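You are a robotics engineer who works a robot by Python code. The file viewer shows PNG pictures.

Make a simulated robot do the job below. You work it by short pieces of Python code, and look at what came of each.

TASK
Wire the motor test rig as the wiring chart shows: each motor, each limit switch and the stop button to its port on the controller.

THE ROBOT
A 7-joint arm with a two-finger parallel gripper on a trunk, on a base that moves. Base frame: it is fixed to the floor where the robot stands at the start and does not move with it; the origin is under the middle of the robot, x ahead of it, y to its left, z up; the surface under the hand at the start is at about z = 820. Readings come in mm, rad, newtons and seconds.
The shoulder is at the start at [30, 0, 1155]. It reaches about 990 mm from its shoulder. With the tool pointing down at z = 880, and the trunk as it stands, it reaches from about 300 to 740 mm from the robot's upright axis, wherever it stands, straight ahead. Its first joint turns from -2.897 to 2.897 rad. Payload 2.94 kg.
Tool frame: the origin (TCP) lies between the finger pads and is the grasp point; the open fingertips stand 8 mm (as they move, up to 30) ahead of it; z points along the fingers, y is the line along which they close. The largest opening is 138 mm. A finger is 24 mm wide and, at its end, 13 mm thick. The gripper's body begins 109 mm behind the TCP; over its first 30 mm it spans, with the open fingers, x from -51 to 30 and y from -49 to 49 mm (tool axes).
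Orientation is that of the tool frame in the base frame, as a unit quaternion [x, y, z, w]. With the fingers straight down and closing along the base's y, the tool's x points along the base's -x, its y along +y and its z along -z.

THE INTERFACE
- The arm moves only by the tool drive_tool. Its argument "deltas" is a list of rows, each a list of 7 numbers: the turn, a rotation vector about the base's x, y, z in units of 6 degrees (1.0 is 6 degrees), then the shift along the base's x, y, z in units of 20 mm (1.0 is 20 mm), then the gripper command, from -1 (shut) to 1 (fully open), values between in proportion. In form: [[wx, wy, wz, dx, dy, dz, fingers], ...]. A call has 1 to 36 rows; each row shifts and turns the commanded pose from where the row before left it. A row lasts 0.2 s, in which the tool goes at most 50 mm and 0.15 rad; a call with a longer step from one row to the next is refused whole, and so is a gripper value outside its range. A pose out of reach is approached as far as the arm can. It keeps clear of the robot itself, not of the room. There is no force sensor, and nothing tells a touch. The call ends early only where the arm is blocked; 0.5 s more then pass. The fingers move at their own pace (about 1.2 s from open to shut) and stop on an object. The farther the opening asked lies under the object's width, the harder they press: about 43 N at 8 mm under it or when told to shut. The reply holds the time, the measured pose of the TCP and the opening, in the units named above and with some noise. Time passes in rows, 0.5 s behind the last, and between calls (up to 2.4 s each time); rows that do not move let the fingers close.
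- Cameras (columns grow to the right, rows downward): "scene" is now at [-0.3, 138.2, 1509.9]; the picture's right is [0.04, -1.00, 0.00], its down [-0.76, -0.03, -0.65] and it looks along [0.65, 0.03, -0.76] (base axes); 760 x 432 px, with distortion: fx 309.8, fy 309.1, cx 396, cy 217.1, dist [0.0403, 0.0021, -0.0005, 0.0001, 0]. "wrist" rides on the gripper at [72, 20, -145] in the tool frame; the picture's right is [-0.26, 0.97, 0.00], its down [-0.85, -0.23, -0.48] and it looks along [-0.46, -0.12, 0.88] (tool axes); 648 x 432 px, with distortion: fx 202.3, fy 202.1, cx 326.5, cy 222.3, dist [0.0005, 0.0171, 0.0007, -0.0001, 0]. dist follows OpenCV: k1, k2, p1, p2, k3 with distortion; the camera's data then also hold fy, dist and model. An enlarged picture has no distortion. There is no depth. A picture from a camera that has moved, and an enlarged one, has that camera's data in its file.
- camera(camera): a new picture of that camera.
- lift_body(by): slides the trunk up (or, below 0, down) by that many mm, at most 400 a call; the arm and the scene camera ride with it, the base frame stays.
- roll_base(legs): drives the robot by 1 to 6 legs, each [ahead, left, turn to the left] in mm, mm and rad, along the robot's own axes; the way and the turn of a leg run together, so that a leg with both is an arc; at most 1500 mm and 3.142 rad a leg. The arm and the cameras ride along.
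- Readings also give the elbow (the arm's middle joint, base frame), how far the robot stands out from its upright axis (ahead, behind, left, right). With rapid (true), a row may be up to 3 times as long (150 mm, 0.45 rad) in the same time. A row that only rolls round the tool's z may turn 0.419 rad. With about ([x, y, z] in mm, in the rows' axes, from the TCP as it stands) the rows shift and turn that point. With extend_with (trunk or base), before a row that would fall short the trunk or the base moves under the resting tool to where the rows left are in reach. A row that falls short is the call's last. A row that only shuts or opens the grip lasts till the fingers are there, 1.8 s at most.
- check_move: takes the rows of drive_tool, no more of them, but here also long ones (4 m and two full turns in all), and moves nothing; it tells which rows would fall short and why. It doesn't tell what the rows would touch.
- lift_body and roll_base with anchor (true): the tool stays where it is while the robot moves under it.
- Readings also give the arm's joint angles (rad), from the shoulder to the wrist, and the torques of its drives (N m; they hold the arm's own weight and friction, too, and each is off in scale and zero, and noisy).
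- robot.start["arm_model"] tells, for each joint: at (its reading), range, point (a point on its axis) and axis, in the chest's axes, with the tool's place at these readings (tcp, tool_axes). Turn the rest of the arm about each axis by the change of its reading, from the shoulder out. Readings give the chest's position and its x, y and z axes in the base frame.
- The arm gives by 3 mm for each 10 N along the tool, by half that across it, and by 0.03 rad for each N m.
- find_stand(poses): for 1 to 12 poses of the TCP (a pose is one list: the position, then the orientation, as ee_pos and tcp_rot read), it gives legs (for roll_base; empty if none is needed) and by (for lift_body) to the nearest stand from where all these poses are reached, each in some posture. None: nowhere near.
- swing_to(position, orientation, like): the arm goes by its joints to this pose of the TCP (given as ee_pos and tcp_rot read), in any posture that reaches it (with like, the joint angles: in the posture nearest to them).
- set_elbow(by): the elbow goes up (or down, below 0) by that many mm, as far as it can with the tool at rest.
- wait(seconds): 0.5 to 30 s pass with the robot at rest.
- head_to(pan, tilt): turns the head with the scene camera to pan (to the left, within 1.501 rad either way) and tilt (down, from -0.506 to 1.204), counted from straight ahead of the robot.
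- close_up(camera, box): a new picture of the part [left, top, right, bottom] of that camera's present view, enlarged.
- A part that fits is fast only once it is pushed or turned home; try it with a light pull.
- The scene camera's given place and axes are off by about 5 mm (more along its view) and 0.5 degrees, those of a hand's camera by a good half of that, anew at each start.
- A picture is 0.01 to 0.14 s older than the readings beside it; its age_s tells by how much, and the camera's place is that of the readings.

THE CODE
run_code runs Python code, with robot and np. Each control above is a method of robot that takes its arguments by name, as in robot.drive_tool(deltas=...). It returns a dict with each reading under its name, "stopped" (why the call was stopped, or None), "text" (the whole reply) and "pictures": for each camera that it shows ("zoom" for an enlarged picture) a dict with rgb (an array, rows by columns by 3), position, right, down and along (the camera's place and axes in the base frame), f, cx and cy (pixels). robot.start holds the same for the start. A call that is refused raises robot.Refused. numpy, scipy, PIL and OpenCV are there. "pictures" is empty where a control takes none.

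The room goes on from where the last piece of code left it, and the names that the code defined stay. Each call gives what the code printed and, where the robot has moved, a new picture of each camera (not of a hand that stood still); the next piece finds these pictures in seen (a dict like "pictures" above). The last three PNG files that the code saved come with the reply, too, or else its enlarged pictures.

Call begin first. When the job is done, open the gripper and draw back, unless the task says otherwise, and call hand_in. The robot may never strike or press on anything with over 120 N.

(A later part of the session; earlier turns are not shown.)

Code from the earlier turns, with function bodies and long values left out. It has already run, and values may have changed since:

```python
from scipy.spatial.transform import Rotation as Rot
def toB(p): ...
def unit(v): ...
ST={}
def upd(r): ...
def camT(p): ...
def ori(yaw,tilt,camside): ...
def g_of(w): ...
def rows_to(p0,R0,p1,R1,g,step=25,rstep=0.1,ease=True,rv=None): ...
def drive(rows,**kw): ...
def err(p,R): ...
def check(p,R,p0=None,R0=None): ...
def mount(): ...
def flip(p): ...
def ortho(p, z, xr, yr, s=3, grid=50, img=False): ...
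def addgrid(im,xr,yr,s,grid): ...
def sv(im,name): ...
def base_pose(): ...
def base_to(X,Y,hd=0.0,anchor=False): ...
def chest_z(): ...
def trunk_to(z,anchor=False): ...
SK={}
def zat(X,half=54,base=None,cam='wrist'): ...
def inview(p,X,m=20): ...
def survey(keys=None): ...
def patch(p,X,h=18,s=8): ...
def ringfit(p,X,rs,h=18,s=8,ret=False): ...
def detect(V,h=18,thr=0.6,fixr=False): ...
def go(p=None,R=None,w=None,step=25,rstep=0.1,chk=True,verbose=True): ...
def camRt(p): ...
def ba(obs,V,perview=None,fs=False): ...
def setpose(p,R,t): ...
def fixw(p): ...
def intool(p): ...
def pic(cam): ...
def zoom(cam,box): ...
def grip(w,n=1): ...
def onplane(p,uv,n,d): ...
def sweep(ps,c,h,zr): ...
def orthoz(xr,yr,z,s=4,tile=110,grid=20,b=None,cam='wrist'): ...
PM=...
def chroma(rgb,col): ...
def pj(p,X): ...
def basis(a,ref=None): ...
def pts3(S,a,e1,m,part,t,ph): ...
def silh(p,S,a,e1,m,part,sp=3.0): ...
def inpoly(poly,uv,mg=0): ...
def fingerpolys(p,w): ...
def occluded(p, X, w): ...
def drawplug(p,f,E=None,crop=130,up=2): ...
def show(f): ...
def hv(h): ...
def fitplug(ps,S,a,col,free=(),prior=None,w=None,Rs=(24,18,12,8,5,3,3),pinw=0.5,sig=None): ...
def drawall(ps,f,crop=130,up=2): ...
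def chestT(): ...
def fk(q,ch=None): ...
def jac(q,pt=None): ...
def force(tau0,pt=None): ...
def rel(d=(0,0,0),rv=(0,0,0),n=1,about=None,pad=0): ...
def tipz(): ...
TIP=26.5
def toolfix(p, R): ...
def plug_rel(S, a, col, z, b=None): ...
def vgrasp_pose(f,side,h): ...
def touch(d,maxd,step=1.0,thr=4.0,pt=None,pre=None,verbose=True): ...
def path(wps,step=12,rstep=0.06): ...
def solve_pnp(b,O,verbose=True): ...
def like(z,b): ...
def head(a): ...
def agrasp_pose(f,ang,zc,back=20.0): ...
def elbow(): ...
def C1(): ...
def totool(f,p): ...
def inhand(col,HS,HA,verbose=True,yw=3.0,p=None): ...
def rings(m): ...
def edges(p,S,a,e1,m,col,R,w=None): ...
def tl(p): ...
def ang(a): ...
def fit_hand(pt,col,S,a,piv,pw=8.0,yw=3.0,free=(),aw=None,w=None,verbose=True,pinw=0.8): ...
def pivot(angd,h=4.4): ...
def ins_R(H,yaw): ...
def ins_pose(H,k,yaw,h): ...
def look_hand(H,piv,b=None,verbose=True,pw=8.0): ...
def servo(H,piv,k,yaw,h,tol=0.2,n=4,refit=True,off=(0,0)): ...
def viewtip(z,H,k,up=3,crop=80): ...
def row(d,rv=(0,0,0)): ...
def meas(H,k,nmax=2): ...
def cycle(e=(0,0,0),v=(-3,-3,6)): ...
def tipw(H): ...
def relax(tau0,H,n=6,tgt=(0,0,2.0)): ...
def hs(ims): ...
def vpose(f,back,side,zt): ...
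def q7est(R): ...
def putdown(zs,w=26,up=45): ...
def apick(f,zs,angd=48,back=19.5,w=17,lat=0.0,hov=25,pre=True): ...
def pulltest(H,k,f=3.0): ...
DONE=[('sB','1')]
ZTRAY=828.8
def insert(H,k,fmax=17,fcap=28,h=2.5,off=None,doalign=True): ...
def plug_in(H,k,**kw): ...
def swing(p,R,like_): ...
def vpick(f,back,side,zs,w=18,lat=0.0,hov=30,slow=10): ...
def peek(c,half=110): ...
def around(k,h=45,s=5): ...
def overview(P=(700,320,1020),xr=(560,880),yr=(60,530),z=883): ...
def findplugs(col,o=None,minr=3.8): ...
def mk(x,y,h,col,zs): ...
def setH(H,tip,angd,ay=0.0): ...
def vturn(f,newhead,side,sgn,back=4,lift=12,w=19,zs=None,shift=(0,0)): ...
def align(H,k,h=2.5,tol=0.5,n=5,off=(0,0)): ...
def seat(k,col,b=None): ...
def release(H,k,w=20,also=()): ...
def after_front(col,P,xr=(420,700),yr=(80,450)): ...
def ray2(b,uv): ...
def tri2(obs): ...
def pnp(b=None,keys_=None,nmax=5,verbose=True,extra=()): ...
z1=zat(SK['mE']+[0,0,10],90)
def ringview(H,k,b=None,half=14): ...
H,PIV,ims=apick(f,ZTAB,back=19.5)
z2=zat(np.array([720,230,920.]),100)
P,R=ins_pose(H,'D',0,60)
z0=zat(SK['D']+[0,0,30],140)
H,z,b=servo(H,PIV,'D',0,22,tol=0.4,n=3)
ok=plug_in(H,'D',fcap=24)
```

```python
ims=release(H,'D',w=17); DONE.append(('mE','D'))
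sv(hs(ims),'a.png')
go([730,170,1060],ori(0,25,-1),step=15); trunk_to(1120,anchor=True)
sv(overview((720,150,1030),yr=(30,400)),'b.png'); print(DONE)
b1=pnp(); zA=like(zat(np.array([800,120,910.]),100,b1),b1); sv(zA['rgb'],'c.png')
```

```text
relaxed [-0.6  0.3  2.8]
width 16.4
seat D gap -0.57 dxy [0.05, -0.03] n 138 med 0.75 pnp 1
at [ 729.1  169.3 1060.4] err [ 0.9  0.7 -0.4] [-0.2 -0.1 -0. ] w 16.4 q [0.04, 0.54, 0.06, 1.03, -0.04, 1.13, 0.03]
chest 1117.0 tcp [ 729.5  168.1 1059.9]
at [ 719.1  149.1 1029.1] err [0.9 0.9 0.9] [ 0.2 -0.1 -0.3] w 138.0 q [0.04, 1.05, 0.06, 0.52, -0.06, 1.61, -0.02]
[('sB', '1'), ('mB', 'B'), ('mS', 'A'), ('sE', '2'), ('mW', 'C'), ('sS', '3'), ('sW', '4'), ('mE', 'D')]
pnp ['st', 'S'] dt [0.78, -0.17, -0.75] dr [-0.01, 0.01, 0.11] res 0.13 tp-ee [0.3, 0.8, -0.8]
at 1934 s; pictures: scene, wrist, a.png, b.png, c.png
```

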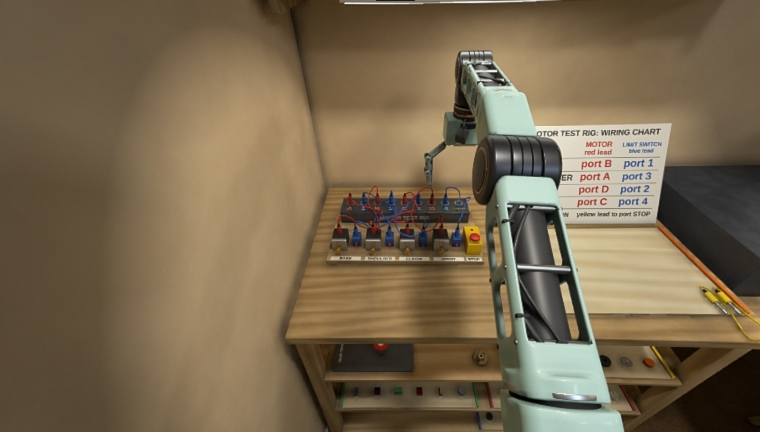

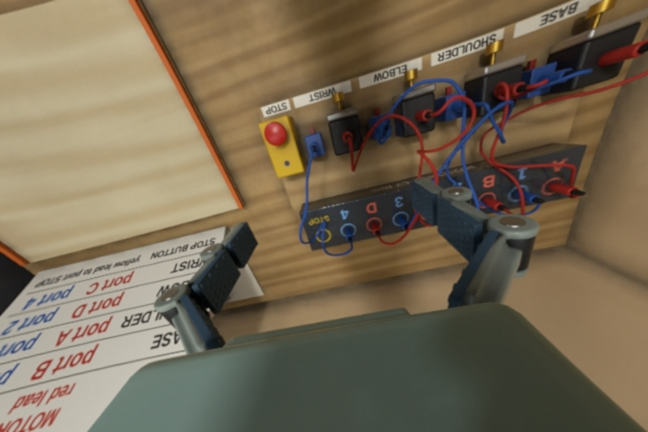

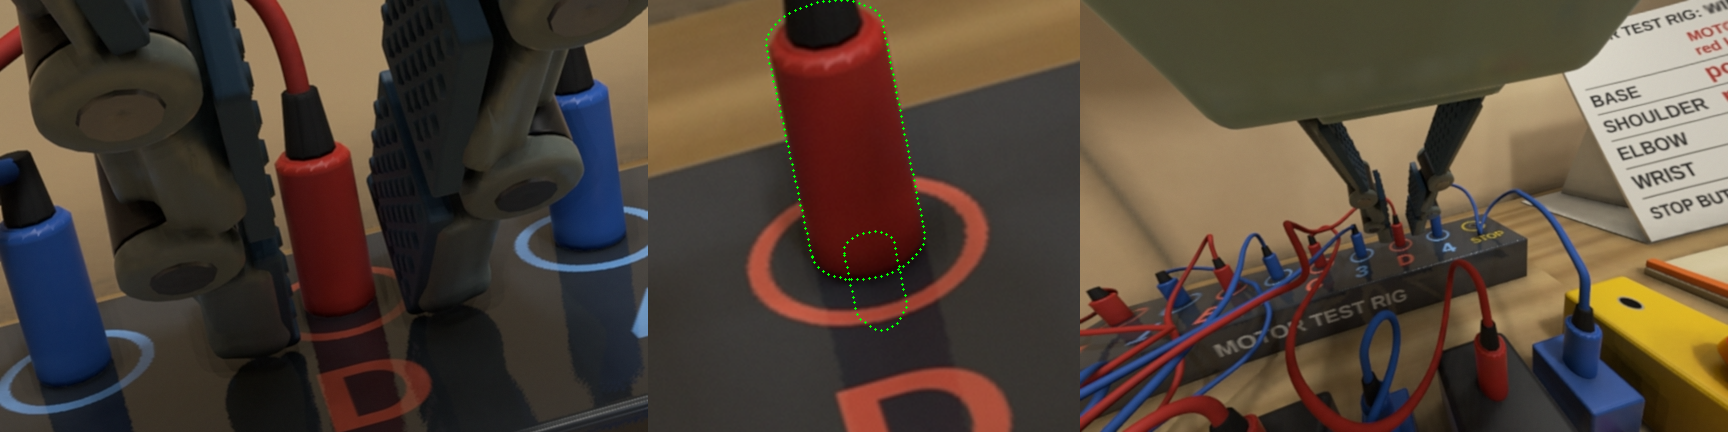

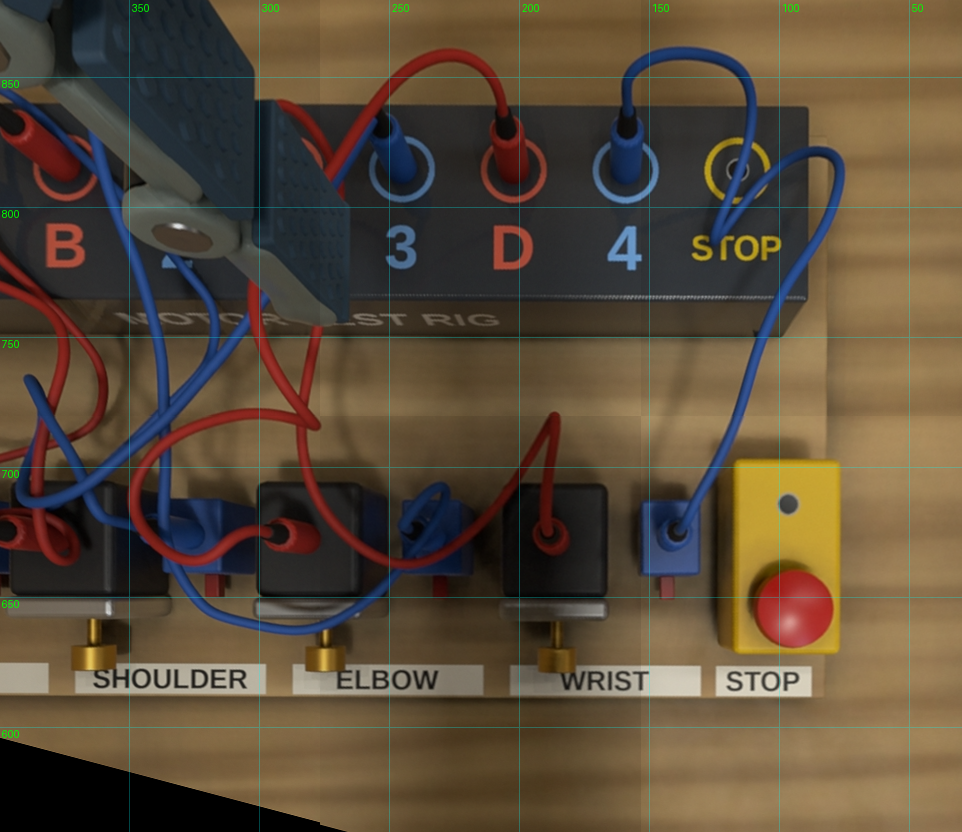

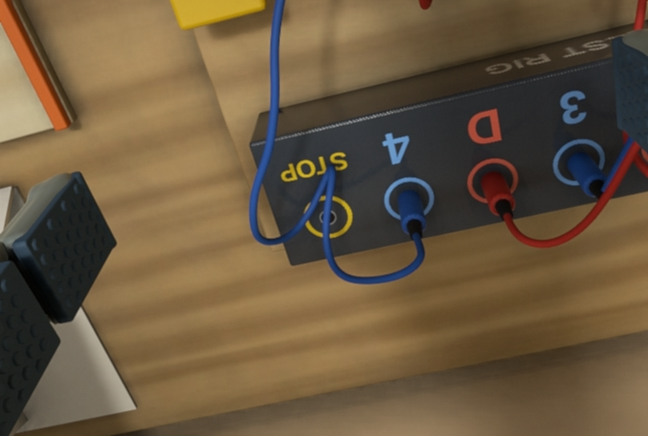

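```python
Rw=ori(0,18,-1)
def tp_for(tip,R): return np.array(tip,float)-R@np.array([0,0,TIP])
go([760,90,1030],Rw,w=2,step=15); trunk_to(990,anchor=True)
go(tp_for([838,55,960],Rw),Rw,step=12); go(tp_for([838,55,894],Rw),Rw,step=8); print(tipz())
z0=zat(np.array([800,110,905.]),130)
go(tp_for([836,105,894],Rw),Rw,step=6); z1=zat(np.array([800,110,905.]),130)
sv(hs([flip(z0),flip(z1),peek([800,110,910],45)[:,60:700]]),'a.png')
```

```text
at [ 760.6   92.5 1030.1] err [-0.6 -2.5 -0.1] [-0.3  0.2  0.1] w 0.2 q [0.17, 0.8, 0.08, 1.02, -0.02, 1.0, -0.1]
chest 991.7 tcp [ 760.8   92.6 1030.3]
Traceback (most recent call last):
  File "code163", line 4, in <module>
    go(tp_for([838,55,960],Rw),Rw,step=12); go(tp_for([838,55,894],Rw),Rw,step=8); print(tipz())
    ~~^^^^^^^^^^^^^^^^^^^^^^^^^^^^^^^^^^^^
  File "code13", line 9, in go
    if not t.startswith('every row is in reach'): raise RuntimeError(t)
                                                  ^^^^^^^^^^^^^^^^^^^^^
RuntimeError: would fall short: row 2, 3 (row 2: the arm is stretched; short by 28.0 mm and 0.0 rad; the last pose is in reach with the trunk moved by 150.0 mm; with extend_with the robot looks for a place from which the rows are in reach)
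at 1938 s; pictures: scene, wrist
```

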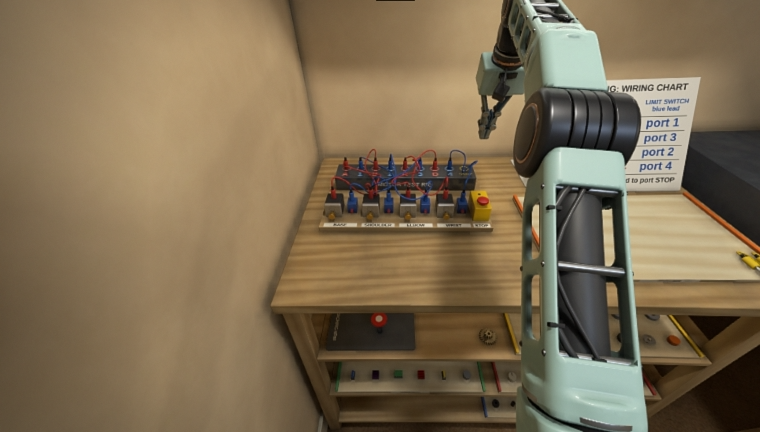

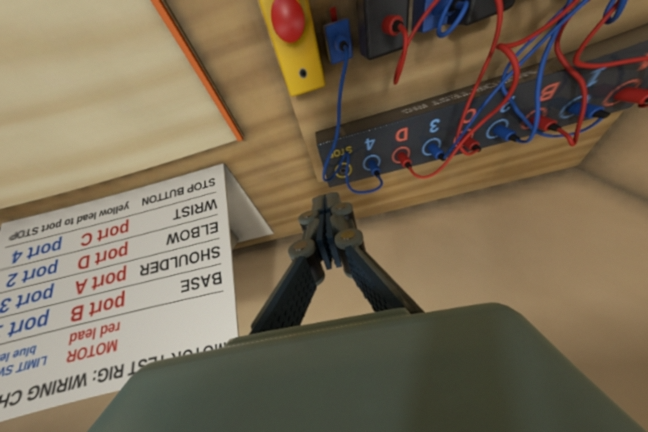

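```python
base_to(50,100,anchor=True)
Rw=ori(0,25,-1)
go(tp_for([842,52,965],Rw),Rw,step=12); go(tp_for([842,52,895],Rw),Rw,step=8); print(tipz())
z0=zat(np.array([800,110,905.]),130)
go(tp_for([840,105,895],Rw),Rw,step=6); z1=zat(np.array([800,110,905.]),130)
sv(hs([flip(z0),flip(z1),peek([800,110,910],45)[:,60:700]]),'a.png')
```

```text
base (array([ 49.7, 100.6]), 0.0009999999999999454) tcp [ 761.4   92.9 1028.5]
at [829.5  51.3 989.8] err [ 1.3  0.7 -0.8] [ 0.1 -0.1 -0. ] w 0.2 q [0.11, 0.82, 0.07, 0.78, -0.03, 1.1, -0.06]
at [830.5  51.9 920.8] err [ 0.3  0.1 -1.8] [ 0.1 -0.1 -0. ] w 0.2 q [0.11, 0.83, 0.07, 0.96, -0.03, 0.92, -0.06]
892.5273157226669
at [830.3 104.  917.3] err [-1.5  1.   1.7] [ 0.1 -0.1 -0. ] w 0.2 q [0.02, 0.82, 0.05, 0.99, -0.05, 0.9, 0.03]
at 1948 s; pictures: scene, wrist, a.png
```

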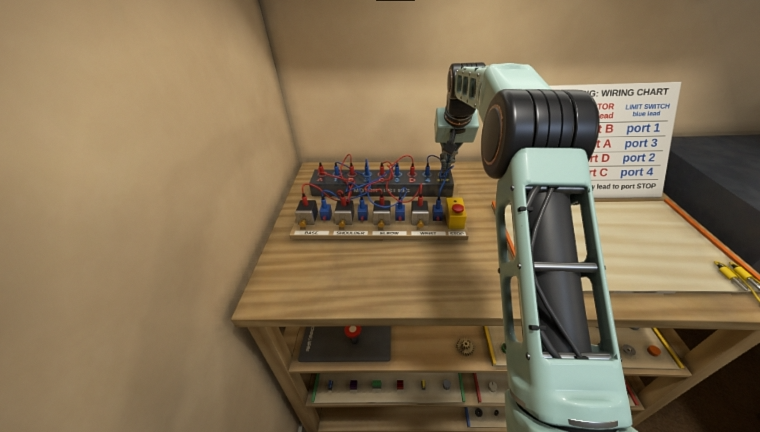

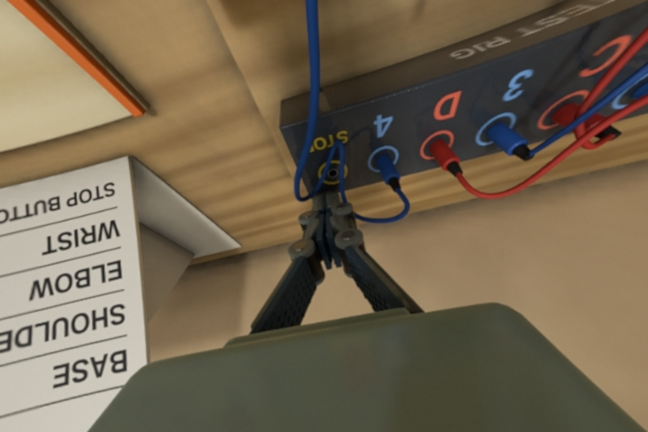

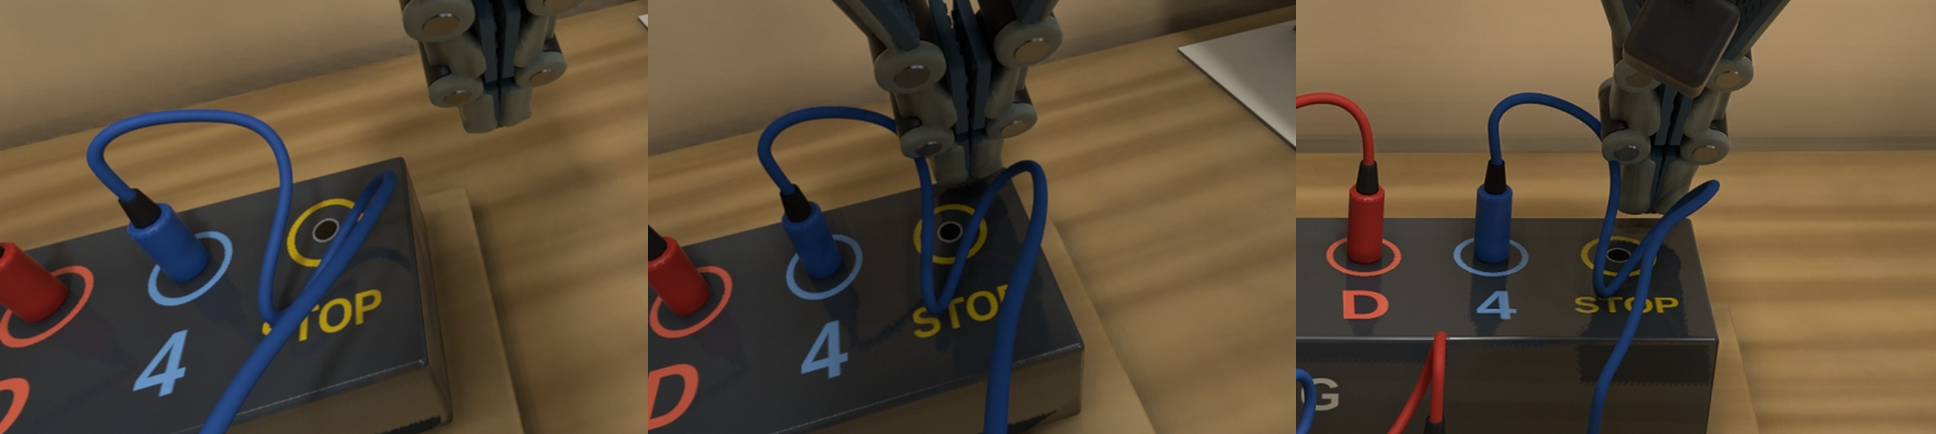

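```python
tau0=ST['tau'].copy()
path([(tp_for([822,116,896],Rw),Rw),(tp_for([795,122,896],Rw),Rw)],step=5); z0=zat(np.array([780,130,900.]),130); print(force(tau0,ST['p']),tipz())
path([(tp_for([770,135,896],Rw),Rw),(tp_for([745,150,894],Rw),Rw)],step=5); z1=zat(np.array([760,140,900.]),130); print(force(tau0,ST['p']))
sv(hs([flip(z0),flip(z1),peek([770,130,910],45)[:,60:700]]),'a.png')
```

```text
at [783.7 122.7 919.7] err [ 0.1 -0.7  0.3] [-0.6  0.1  0. ] w 0.2 q [-0.0, 0.66, 0.04, 1.26, -0.05, 0.78, 0.07]
[-0.9 -0.2  1.8] 891.4284678830293
at [732.7 150.7 919.1] err [ 1.1 -0.7 -1.1] [0.1 0.2 0. ] w 0.2 q [-0.07, 0.52, 0.02, 1.5, -0.08, 0.69, 0.14]
[-4.7 -0.2  6. ]
at 1954 s; pictures: scene, wrist, a.png
```

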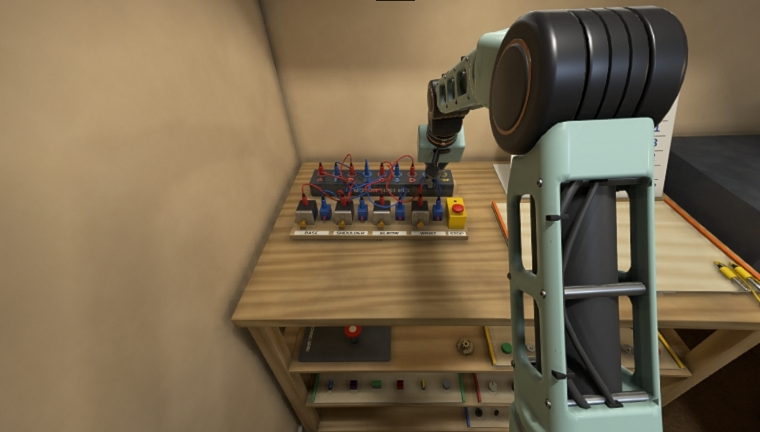

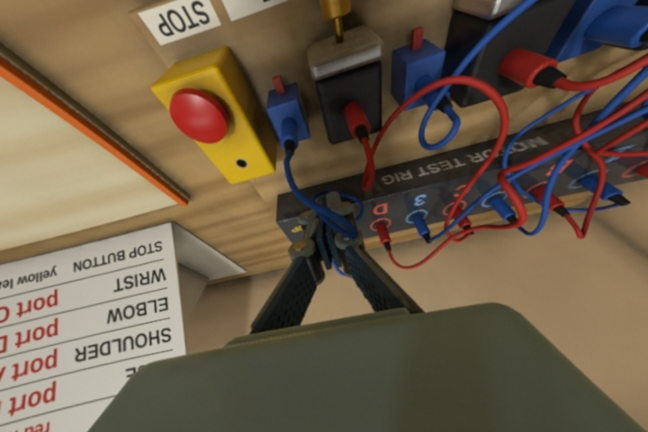

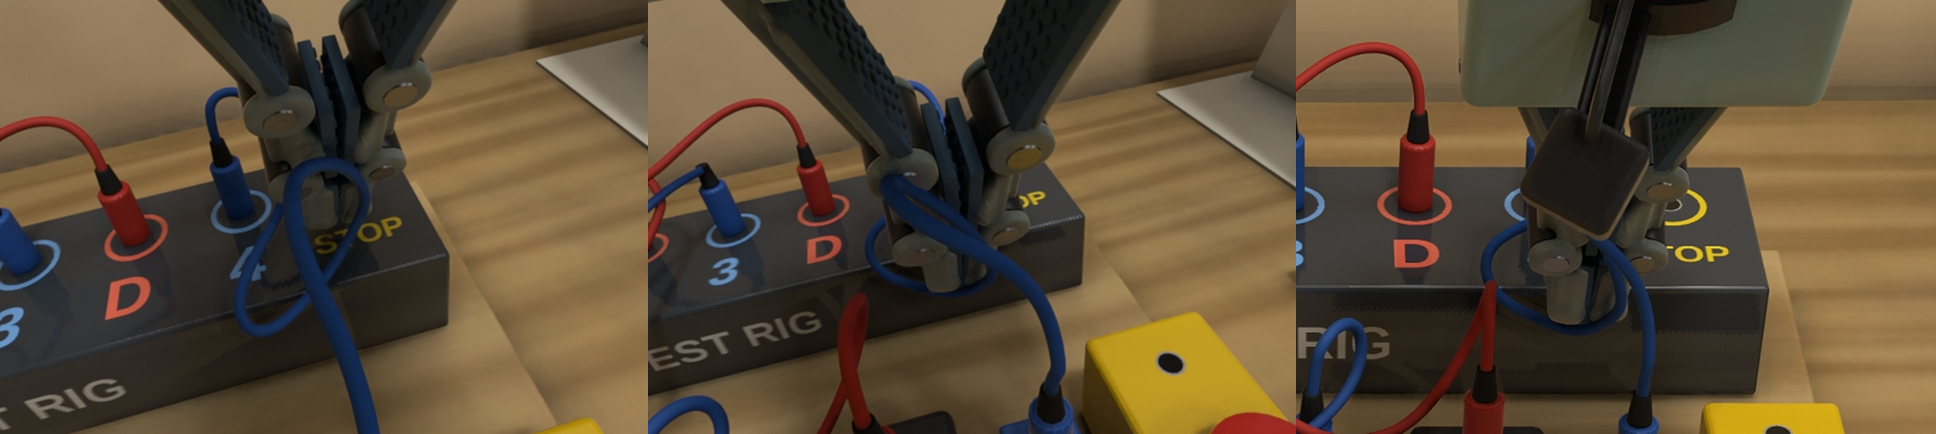

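```python
path([(tp_for([745,155,905],Rw),Rw),(tp_for([748,155,935],Rw),Rw)],step=4); z0=zat(np.array([760,140,910.]),130)
path([(tp_for([750,150,985],Rw),Rw)],step=5); robot.wait(seconds=1.0); z1=zat(np.array([770,130,910.]),130)
sv(hs([flip(z0),flip(z1),peek([770,130,910],45)[:,60:700]]),'a.png')
```

```text
at [736.4 156.  960.7] err [ 0.4 -1.  -1.7] [-0.1 -0.  -0.1] w 0.2 q [-0.08, 0.5, 0.03, 1.41, -0.08, 0.8, 0.14]
at [ 740.5  150.5 1006.9] err [-1.7 -0.5  2.1] [-0.1  0.1 -0.1] w 0.2 q [-0.07, 0.49, 0.03, 1.3, -0.07, 0.92, 0.12]
at 1961 s; pictures: scene, wrist, a.png
```

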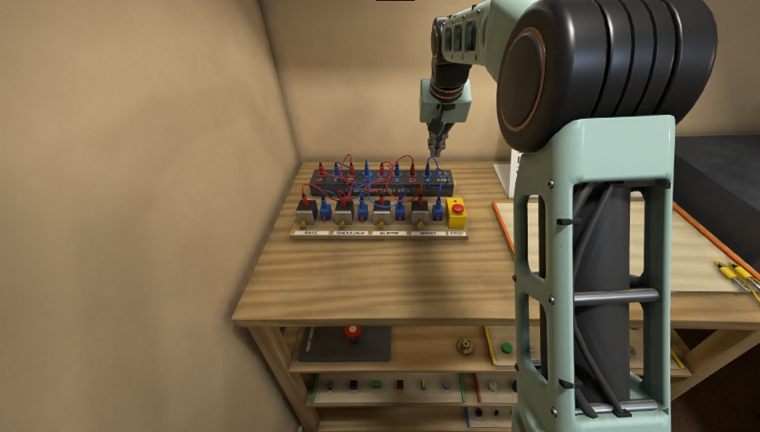

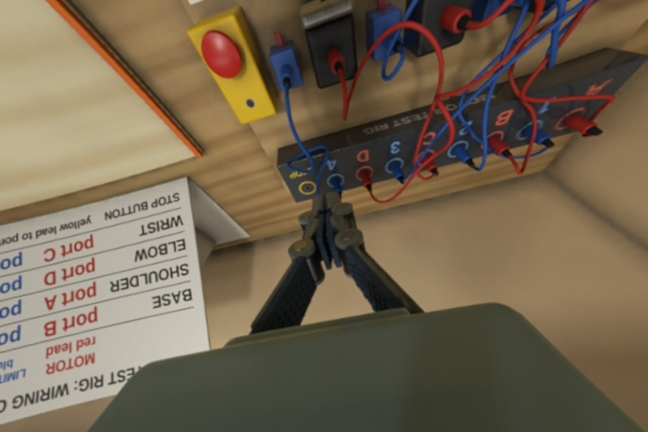

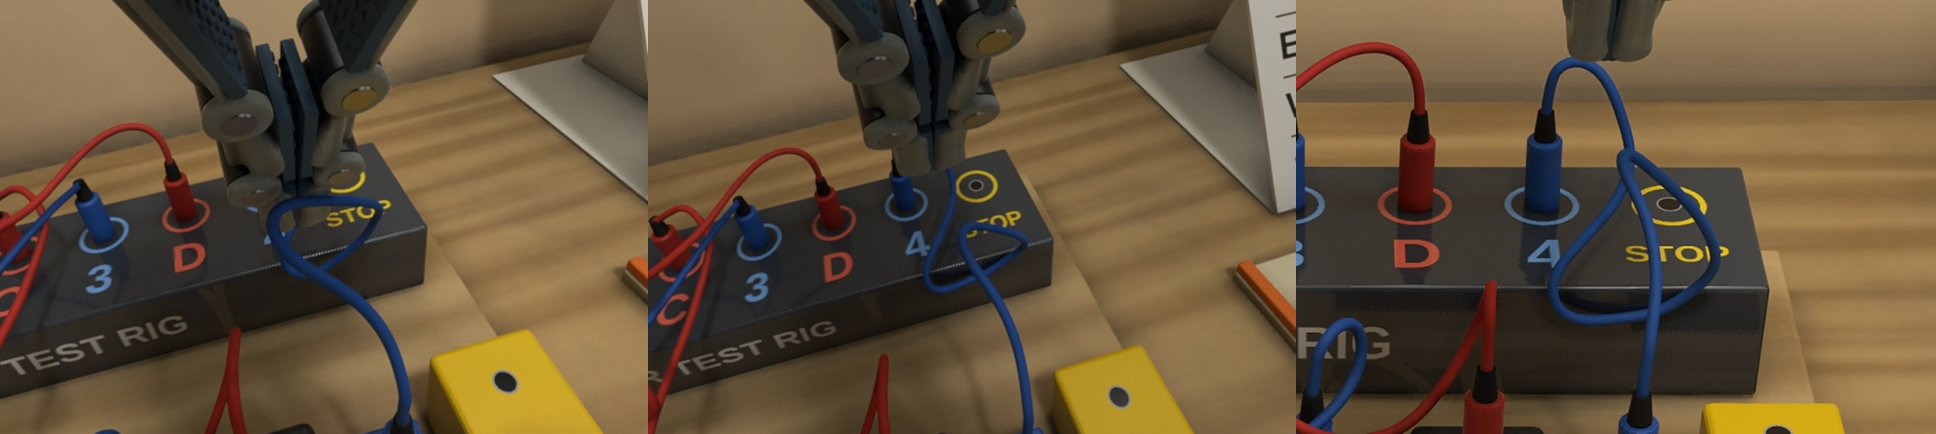

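```python
go([650,120,1090],ori(0,10,-1),step=20)
trunk_to(1150)
go([580,80,1150],ori(0,0,-1),step=20)
base_to(20,-175)
go([500,-400,1050],ori(0,-5,-1),w=100,step=20)
go([500,-430,960],ori(0,-8,-1),w=100,step=12); print(elbow())
im=orthoz((360,560),(-520,-390),ZTRAY+7,s=5.5,tile=80,grid=20); sv(im,'a.png'); L=findplugs('y',minr=4.5)
```

```text
at [ 649.3  119.2 1090.5] err [ 0.7  0.8 -0.5] [ 0.3  0.2 -0.1] w 0.2 q [-0.01, 0.4, 0.04, 1.12, -0.03, 1.43, 0.04]
chest 1148.5 tcp [ 649.2  119.9 1246.7]
at [ 581.    79.4 1150.7] err [-1.   0.6 -0.7] [0.2 0.2 0.2] w 0.2 q [0.06, 0.34, 0.02, 1.48, -0.01, 1.32, -0.03]
base (array([  19.1, -172.1]), 0.007999999999999952) tcp [ 552.6 -188.2 1151. ]
at [ 499.3 -401.7 1049. ] err [0.7 1.7 1. ] [-0.1 -0.3 -0. ] w 100.1 q [0.39, 0.49, -0.09, 1.56, 0.0, 1.18, -0.47]
at [ 501.1 -428.9  961.1] err [-1.1 -1.1 -1.1] [ 0.   0.3 -0.2] w 100.1 q [0.43, 0.67, -0.1, 1.55, -0.0, 1.05, -0.5]
[ 278.8 -274.6 1409.6]
plug 0 [ 501.  -468.1] head 177.1 area 434 len 25.8
plug 1 [ 500.7 -441.4] head -179.1 area 337 len 25.4
at 1976 s; pictures: scene, wrist, a.png
```

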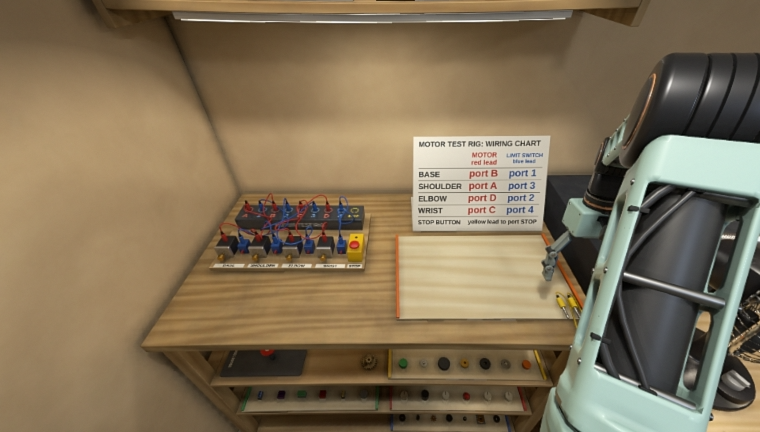

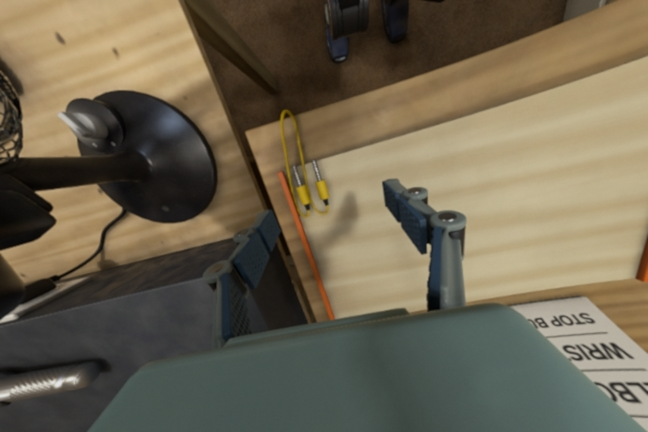

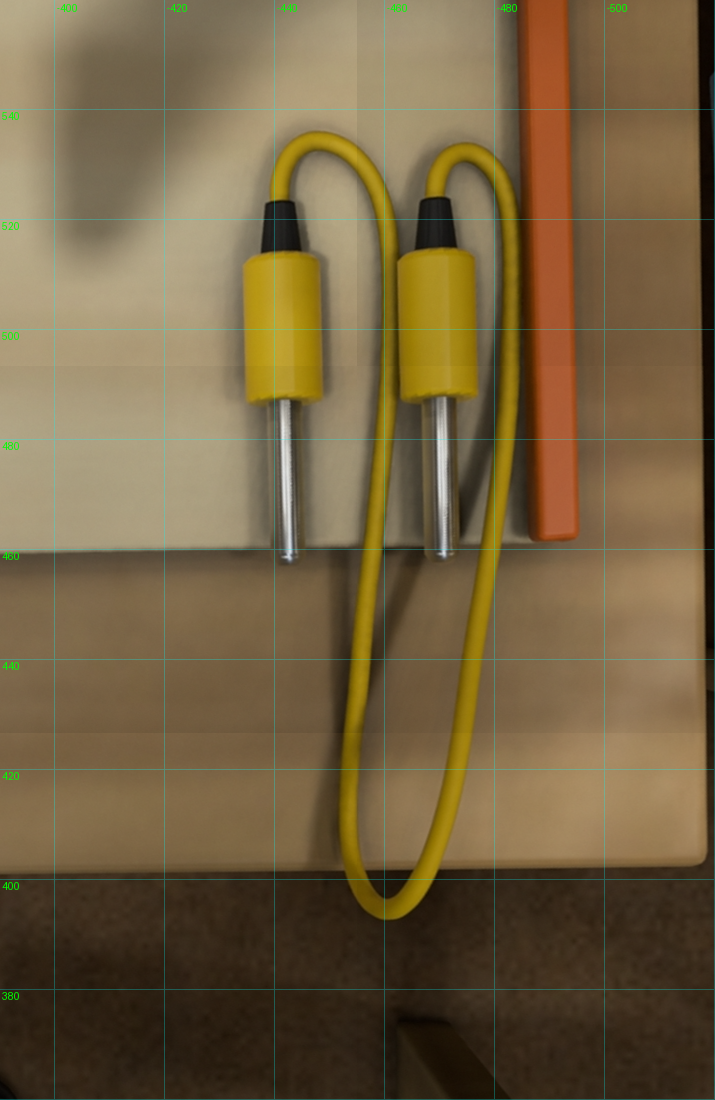

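```python
PM['y'].update(rb=7.0,Lb=26.0,rp=3.0,Lp=29.3,ct=2.0,rt=1.9)
f=mk(487.7,-441.6,-179.1,'y',ZTRAY)
P,R=vpose(f,8,+1,ZTRAY+45); go(P+[0,0,15],R,w=50,step=10); go(P,R,step=8)
p=zat(f['S'],60)
f1=fitplug([p],f['S'],f['a'],'y',prior=lambda S_,a_:[(S_[2]-ZTRAY-7)*20,a_[2]*300],pinw=0.8,w=ST['w'],free=('rb','Lb','rp','Lp')); show(f1)
sv(hs([drawall([p],f1,crop=150)]),'a.png')
```

```text
at [ 495.8 -442.9  912.7] err [-0.1  1.4  2.6] [ 0.1 -0.2  0.4] w 50.4 q [0.51, 0.67, -0.06, 1.69, 0.05, 0.79, -0.6]
at [ 495.5 -441.1  902.1] err [ 0.2 -0.4 -1.8] [-0.1  0.1 -0.2] w 50.4 q [0.52, 0.68, -0.05, 1.71, 0.05, 0.75, -0.61]
S [485.36, -440.36, 835.8] a [-1.0, -0.028, -0.0] head -178.4 n 172 med 0.52 {'rb': 6.87, 'Lb': 25.34, 'rp': 3.09, 'Lp': 28.7, 'ct': 2.0, 'rt': 1.9, 'rr': 3.7}
at 1979 s; pictures: scene, wrist, a.png
```

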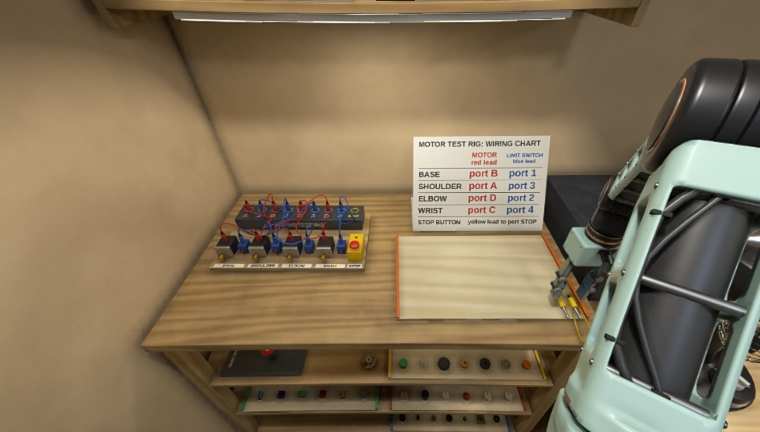

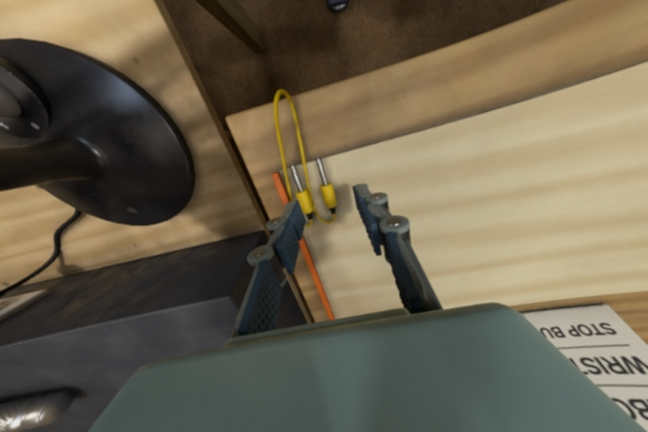

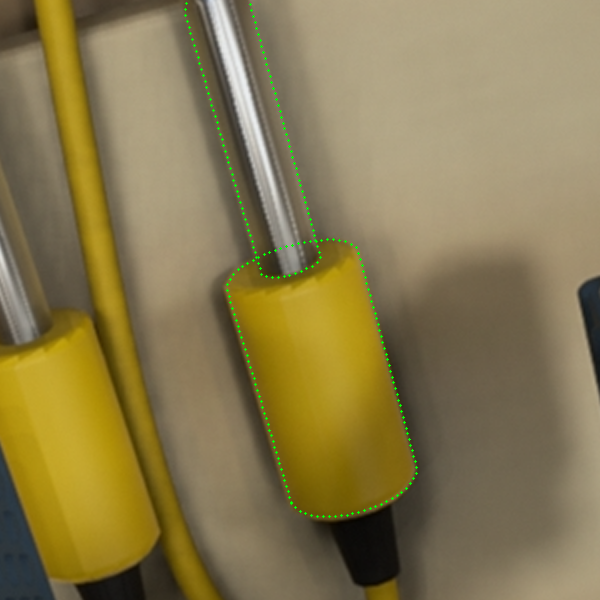

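```python
PM['y'].update(rb=6.95,Lb=26.07,rp=3.1,Lp=28.8)
f=dict(f1,m=PM['y']); zs=ZTRAY; zc=zs+6.95
P,R=vpose(f,8,+1,zs+26); go(P,R,w=18,step=8)
for hh in (26,17):
    p,f=plug_rel(f['S'],f['a'],'y',zc); show(f)
    P2,R2=vpose(f,8,+1,zs+hh); n=np.cross([0,0,1],f['a']); d=P2-p['tp']+n*(-1.0); rv=np.degrees(Rot.from_matrix(R2@p['tR'].T).as_rotvec()); print('corr',d,rv)
    assert np.linalg.norm(d[:2])<6 and f['n']>40
    rel([d[0],d[1],-(tipz()-zs-hh+9)],rv=rv if np.linalg.norm(rv)>1 else rv*0,n=2) if hh==26 else rel([d[0],d[1],-2],n=1)
s_,hit=touch([0,0,-1],15,thr=2.5,step=1.0); print('contact height',tipz()-zs)
p1=zat(f['S']-f['a']*8); sv(p1['rgb'],'a.png')
```

```text
at [ 492.5 -438.5  880.5] err [ 0.8 -1.6  0.8] [-0.1  0.2  0.2] w 18.0 q [0.52, 0.72, -0.05, 1.72, 0.05, 0.7, -0.62]
S [485.4, -440.73, 835.73] a [-1.0, -0.022, 0.001] head -178.7 n 182 med 1.34 {'rb': 6.95, 'Lb': 26.07, 'rp': 3.1, 'Lp': 28.8, 'ct': 2.0, 'rt': 1.9, 'rr': 3.7}
corr [ 2.3 -0.4  0.7] [ 0.   0.1 -0.3]
S [486.89, -439.74, 835.75] a [-1.0, -0.027, 0.001] head -178.5 n 172 med 1.45 {'rb': 6.95, 'Lb': 26.07, 'rp': 3.1, 'Lp': 28.8, 'ct': 2.0, 'rt': 1.9, 'rr': 3.7}
corr [-0.5 -0.2  0.4] [ 0.1  0.3 -0.1]
touch [(1.0, -1.3, 844.0), (2.0, -0.3, 843.2), (3.0, -0.4, 840.7), (4.0, -1.5, 840.7), (5.0, -0.3, 840.3), (6.0, -0.7, 837.9), (7.0, -0.6, 838.6), (8.0, -0.7, 835.4), (9.0, -1.4, 835.4), (10.0, 0.1, 835.7), (11.0, 1.1, 835.6), (12.0, 3.2, 835.3)]
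contact height 6.453665187317597
at 1986 s; pictures: scene, wrist, a.png
```

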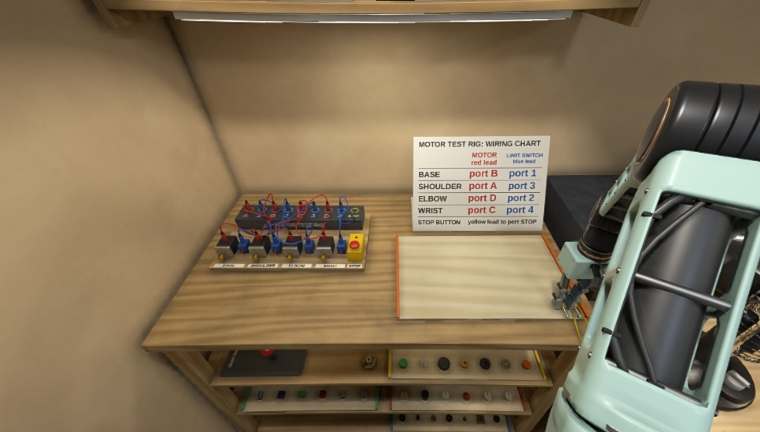

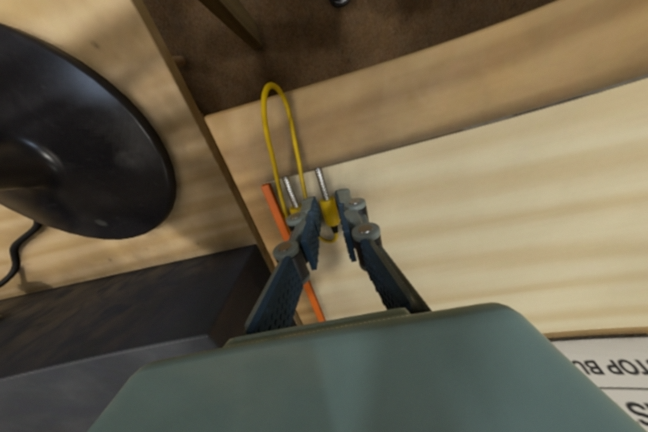

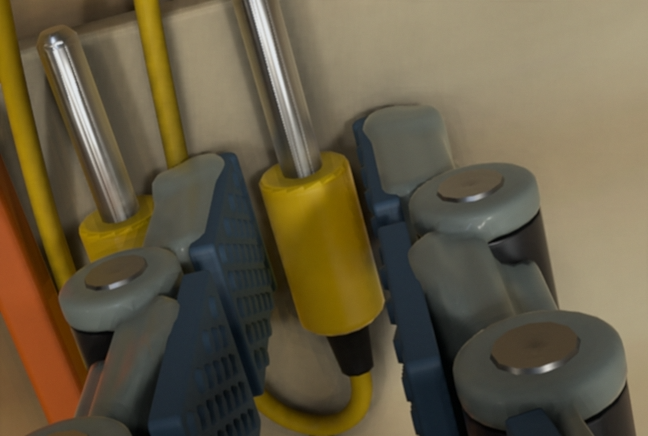

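```python
rel([0,0,1.3]); grip(0); p2=zat(f['S']-f['a']*8)
rel([0,0,25],n=5); p3=zat(ST['p']+[0,0,-22],70); print(ST['w'])
sv(hs([p2['rgb'],p3['rgb']]),'a.png')
```

```text
width 13.7
13.7
at 1989 s; pictures: scene, wrist, a.png
```

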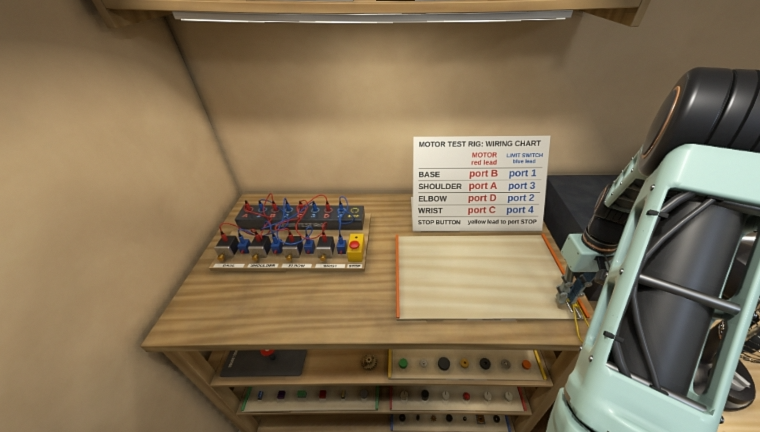

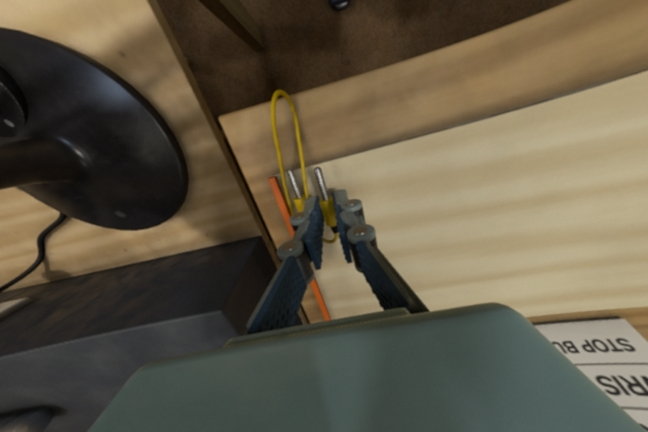

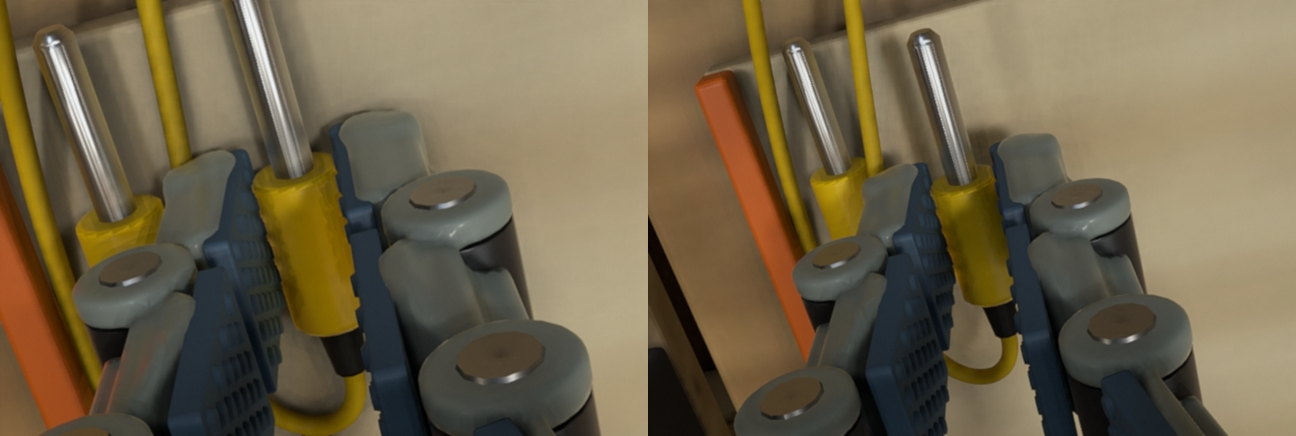

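```python
R0=ST['R']
path([([505,-430,980],R0),([520,-425,1120],R0)],step=9); i0=peek([500,-450,900],90)
path([([525,-420,1235],R0)],step=8); robot.wait(seconds=1.0); i1=peek([520,-440,950],110)
sv(hs([i0,i1]),'a.png'); print(elbow())
```

```text
at [ 520.2 -424.5 1123.3] err [-0.2 -0.5 -3.3] [ 0.  -0.  -0.1] w 13.7 q [0.46, 0.45, -0.06, 1.41, 0.03, 1.28, -0.54]
at [ 525.7 -420.6 1233.5] err [-0.7  0.6  1.5] [0. 0. 0.] w 13.7 q [0.46, 0.45, -0.06, 1.09, 0.03, 1.6, -0.53]
[ 217.5 -253.9 1461.1]
at 2000 s; pictures: scene, wrist, a.png
```

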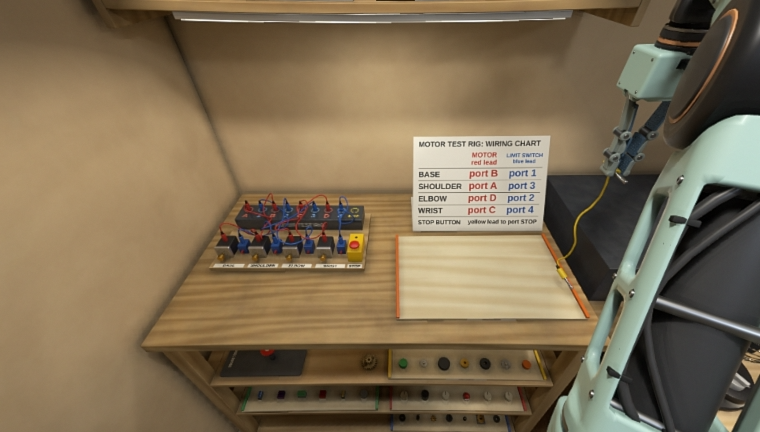

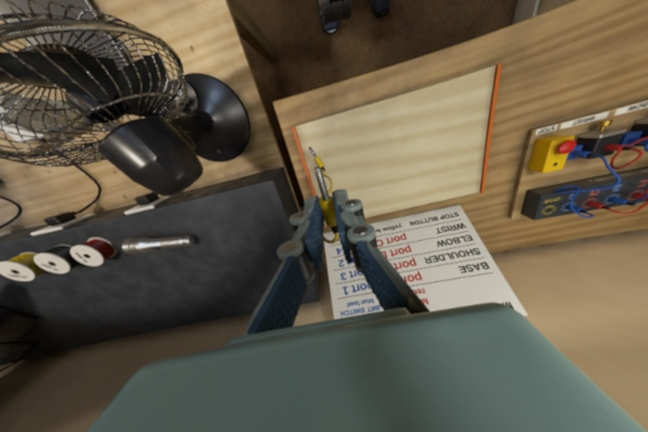

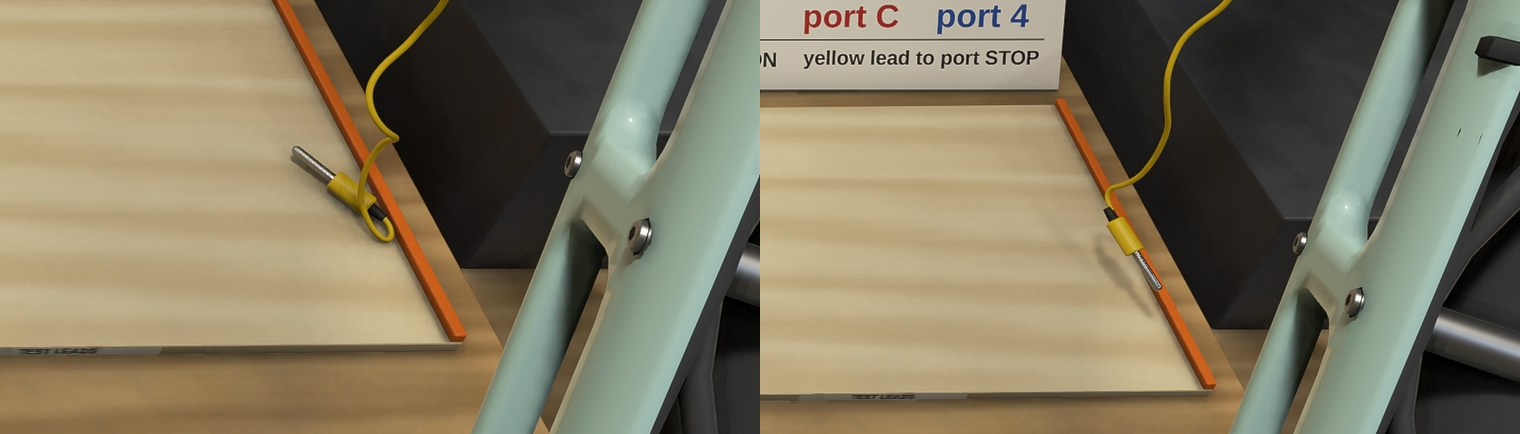

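```python
path([([560,-300,1235],ori(45,0,-1)),([585,-120,1235],ori(90,0,-1))],step=9,rstep=0.05); robot.wait(seconds=2.0)
bw=pic('wrist'); bs=pic('scene'); print(elbow())
```

```text
at [ 583.2 -118.8 1234.3] err [ 1.8 -1.2  0.7] [ 0.3 -0.1  0.3] w 13.7 q [0.1, 0.46, 0.31, 1.08, -0.14, 1.62, -1.38]
[ 238.7 -179.4 1455.4]
at 2013 s; pictures: scene, wrist
```

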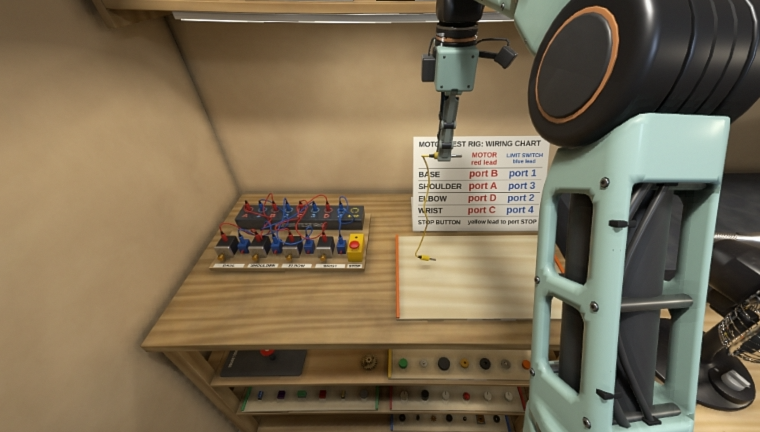

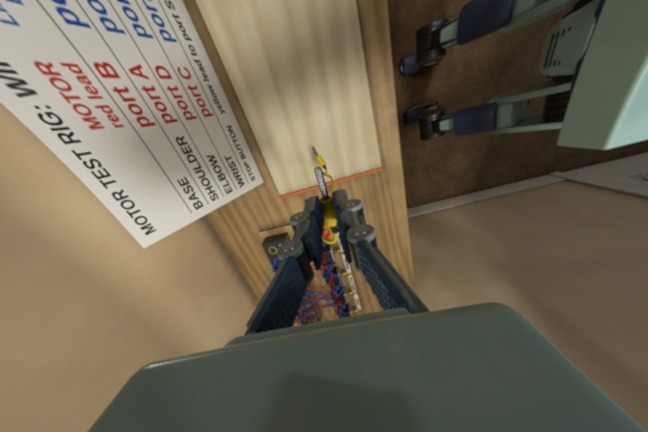

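```python
X,e=tri2([(bw,(320,160)),(bs,(425,257))]); print(X,e)
R=ori(90,0,-1); p=ST['p'].copy(); d=np.array([585,-95,ZTRAY+7+15])-X
p1=p+d; go(p1,R,step=6); robot.wait(seconds=0.5)
Lz=p1[2]-15-(ZTRAY+TIP+14); print(p1,Lz)
path([(p1+[0,-5,-15],R),(p1+[0,-60,-55],R),(p1+[0,-170,-15-Lz*0.5],R),(p1+[0,-245,-15-Lz*0.85],R),(p1+[0,-265,-15-Lz],R)],step=9)
rel([0,0,-3]); touch([0,0,-1],12,thr=2.5); rel([0,0,1.5]); grip(30); zz=zat(ST['p']+ST['R']@np.array([0,0,22]),70); rel([0,0,70],n=6); grip(100); c=ST['p']
im=orthoz((c[0]-70,c[0]+70),(c[1]-70,c[1]+110),ZTRAY+7,s=3.1,tile=200,grid=50); L=findplugs('y',minr=4.5)
sv(hs([zz['rgb'],im]),'a.png')
```

```text
[ 601.5 -106.9  896.7] [[0.1, -1.5], [-1.1, -0.5]]
at [ 568.6 -107.1 1189.2] err [-1.8  0.3 -0.8] [-0.  -0.2 -0.1] w 13.7 q [0.11, 0.41, 0.32, 1.29, -0.12, 1.46, -1.36]
[ 566.8 -106.9 1188.4] 304.13363778359394
at [ 567.3 -373.6  869.4] err [-0.5  1.7 -0.1] [-0.  -0.2 -0.1] w 13.7 q [0.51, 0.83, 0.18, 1.55, -0.19, 0.78, -1.82]
touch [(1.0, 0.6, 839.9), (2.0, 0.3, 838.2), (3.0, -1.1, 838.7), (4.0, -0.0, 834.9), (5.0, -1.7, 836.2), (6.0, -0.2, 835.8), (7.0, 3.0, 835.7)]
width 29.4
width 100.5
at 2034 s; pictures: scene, wrist, a.png
```

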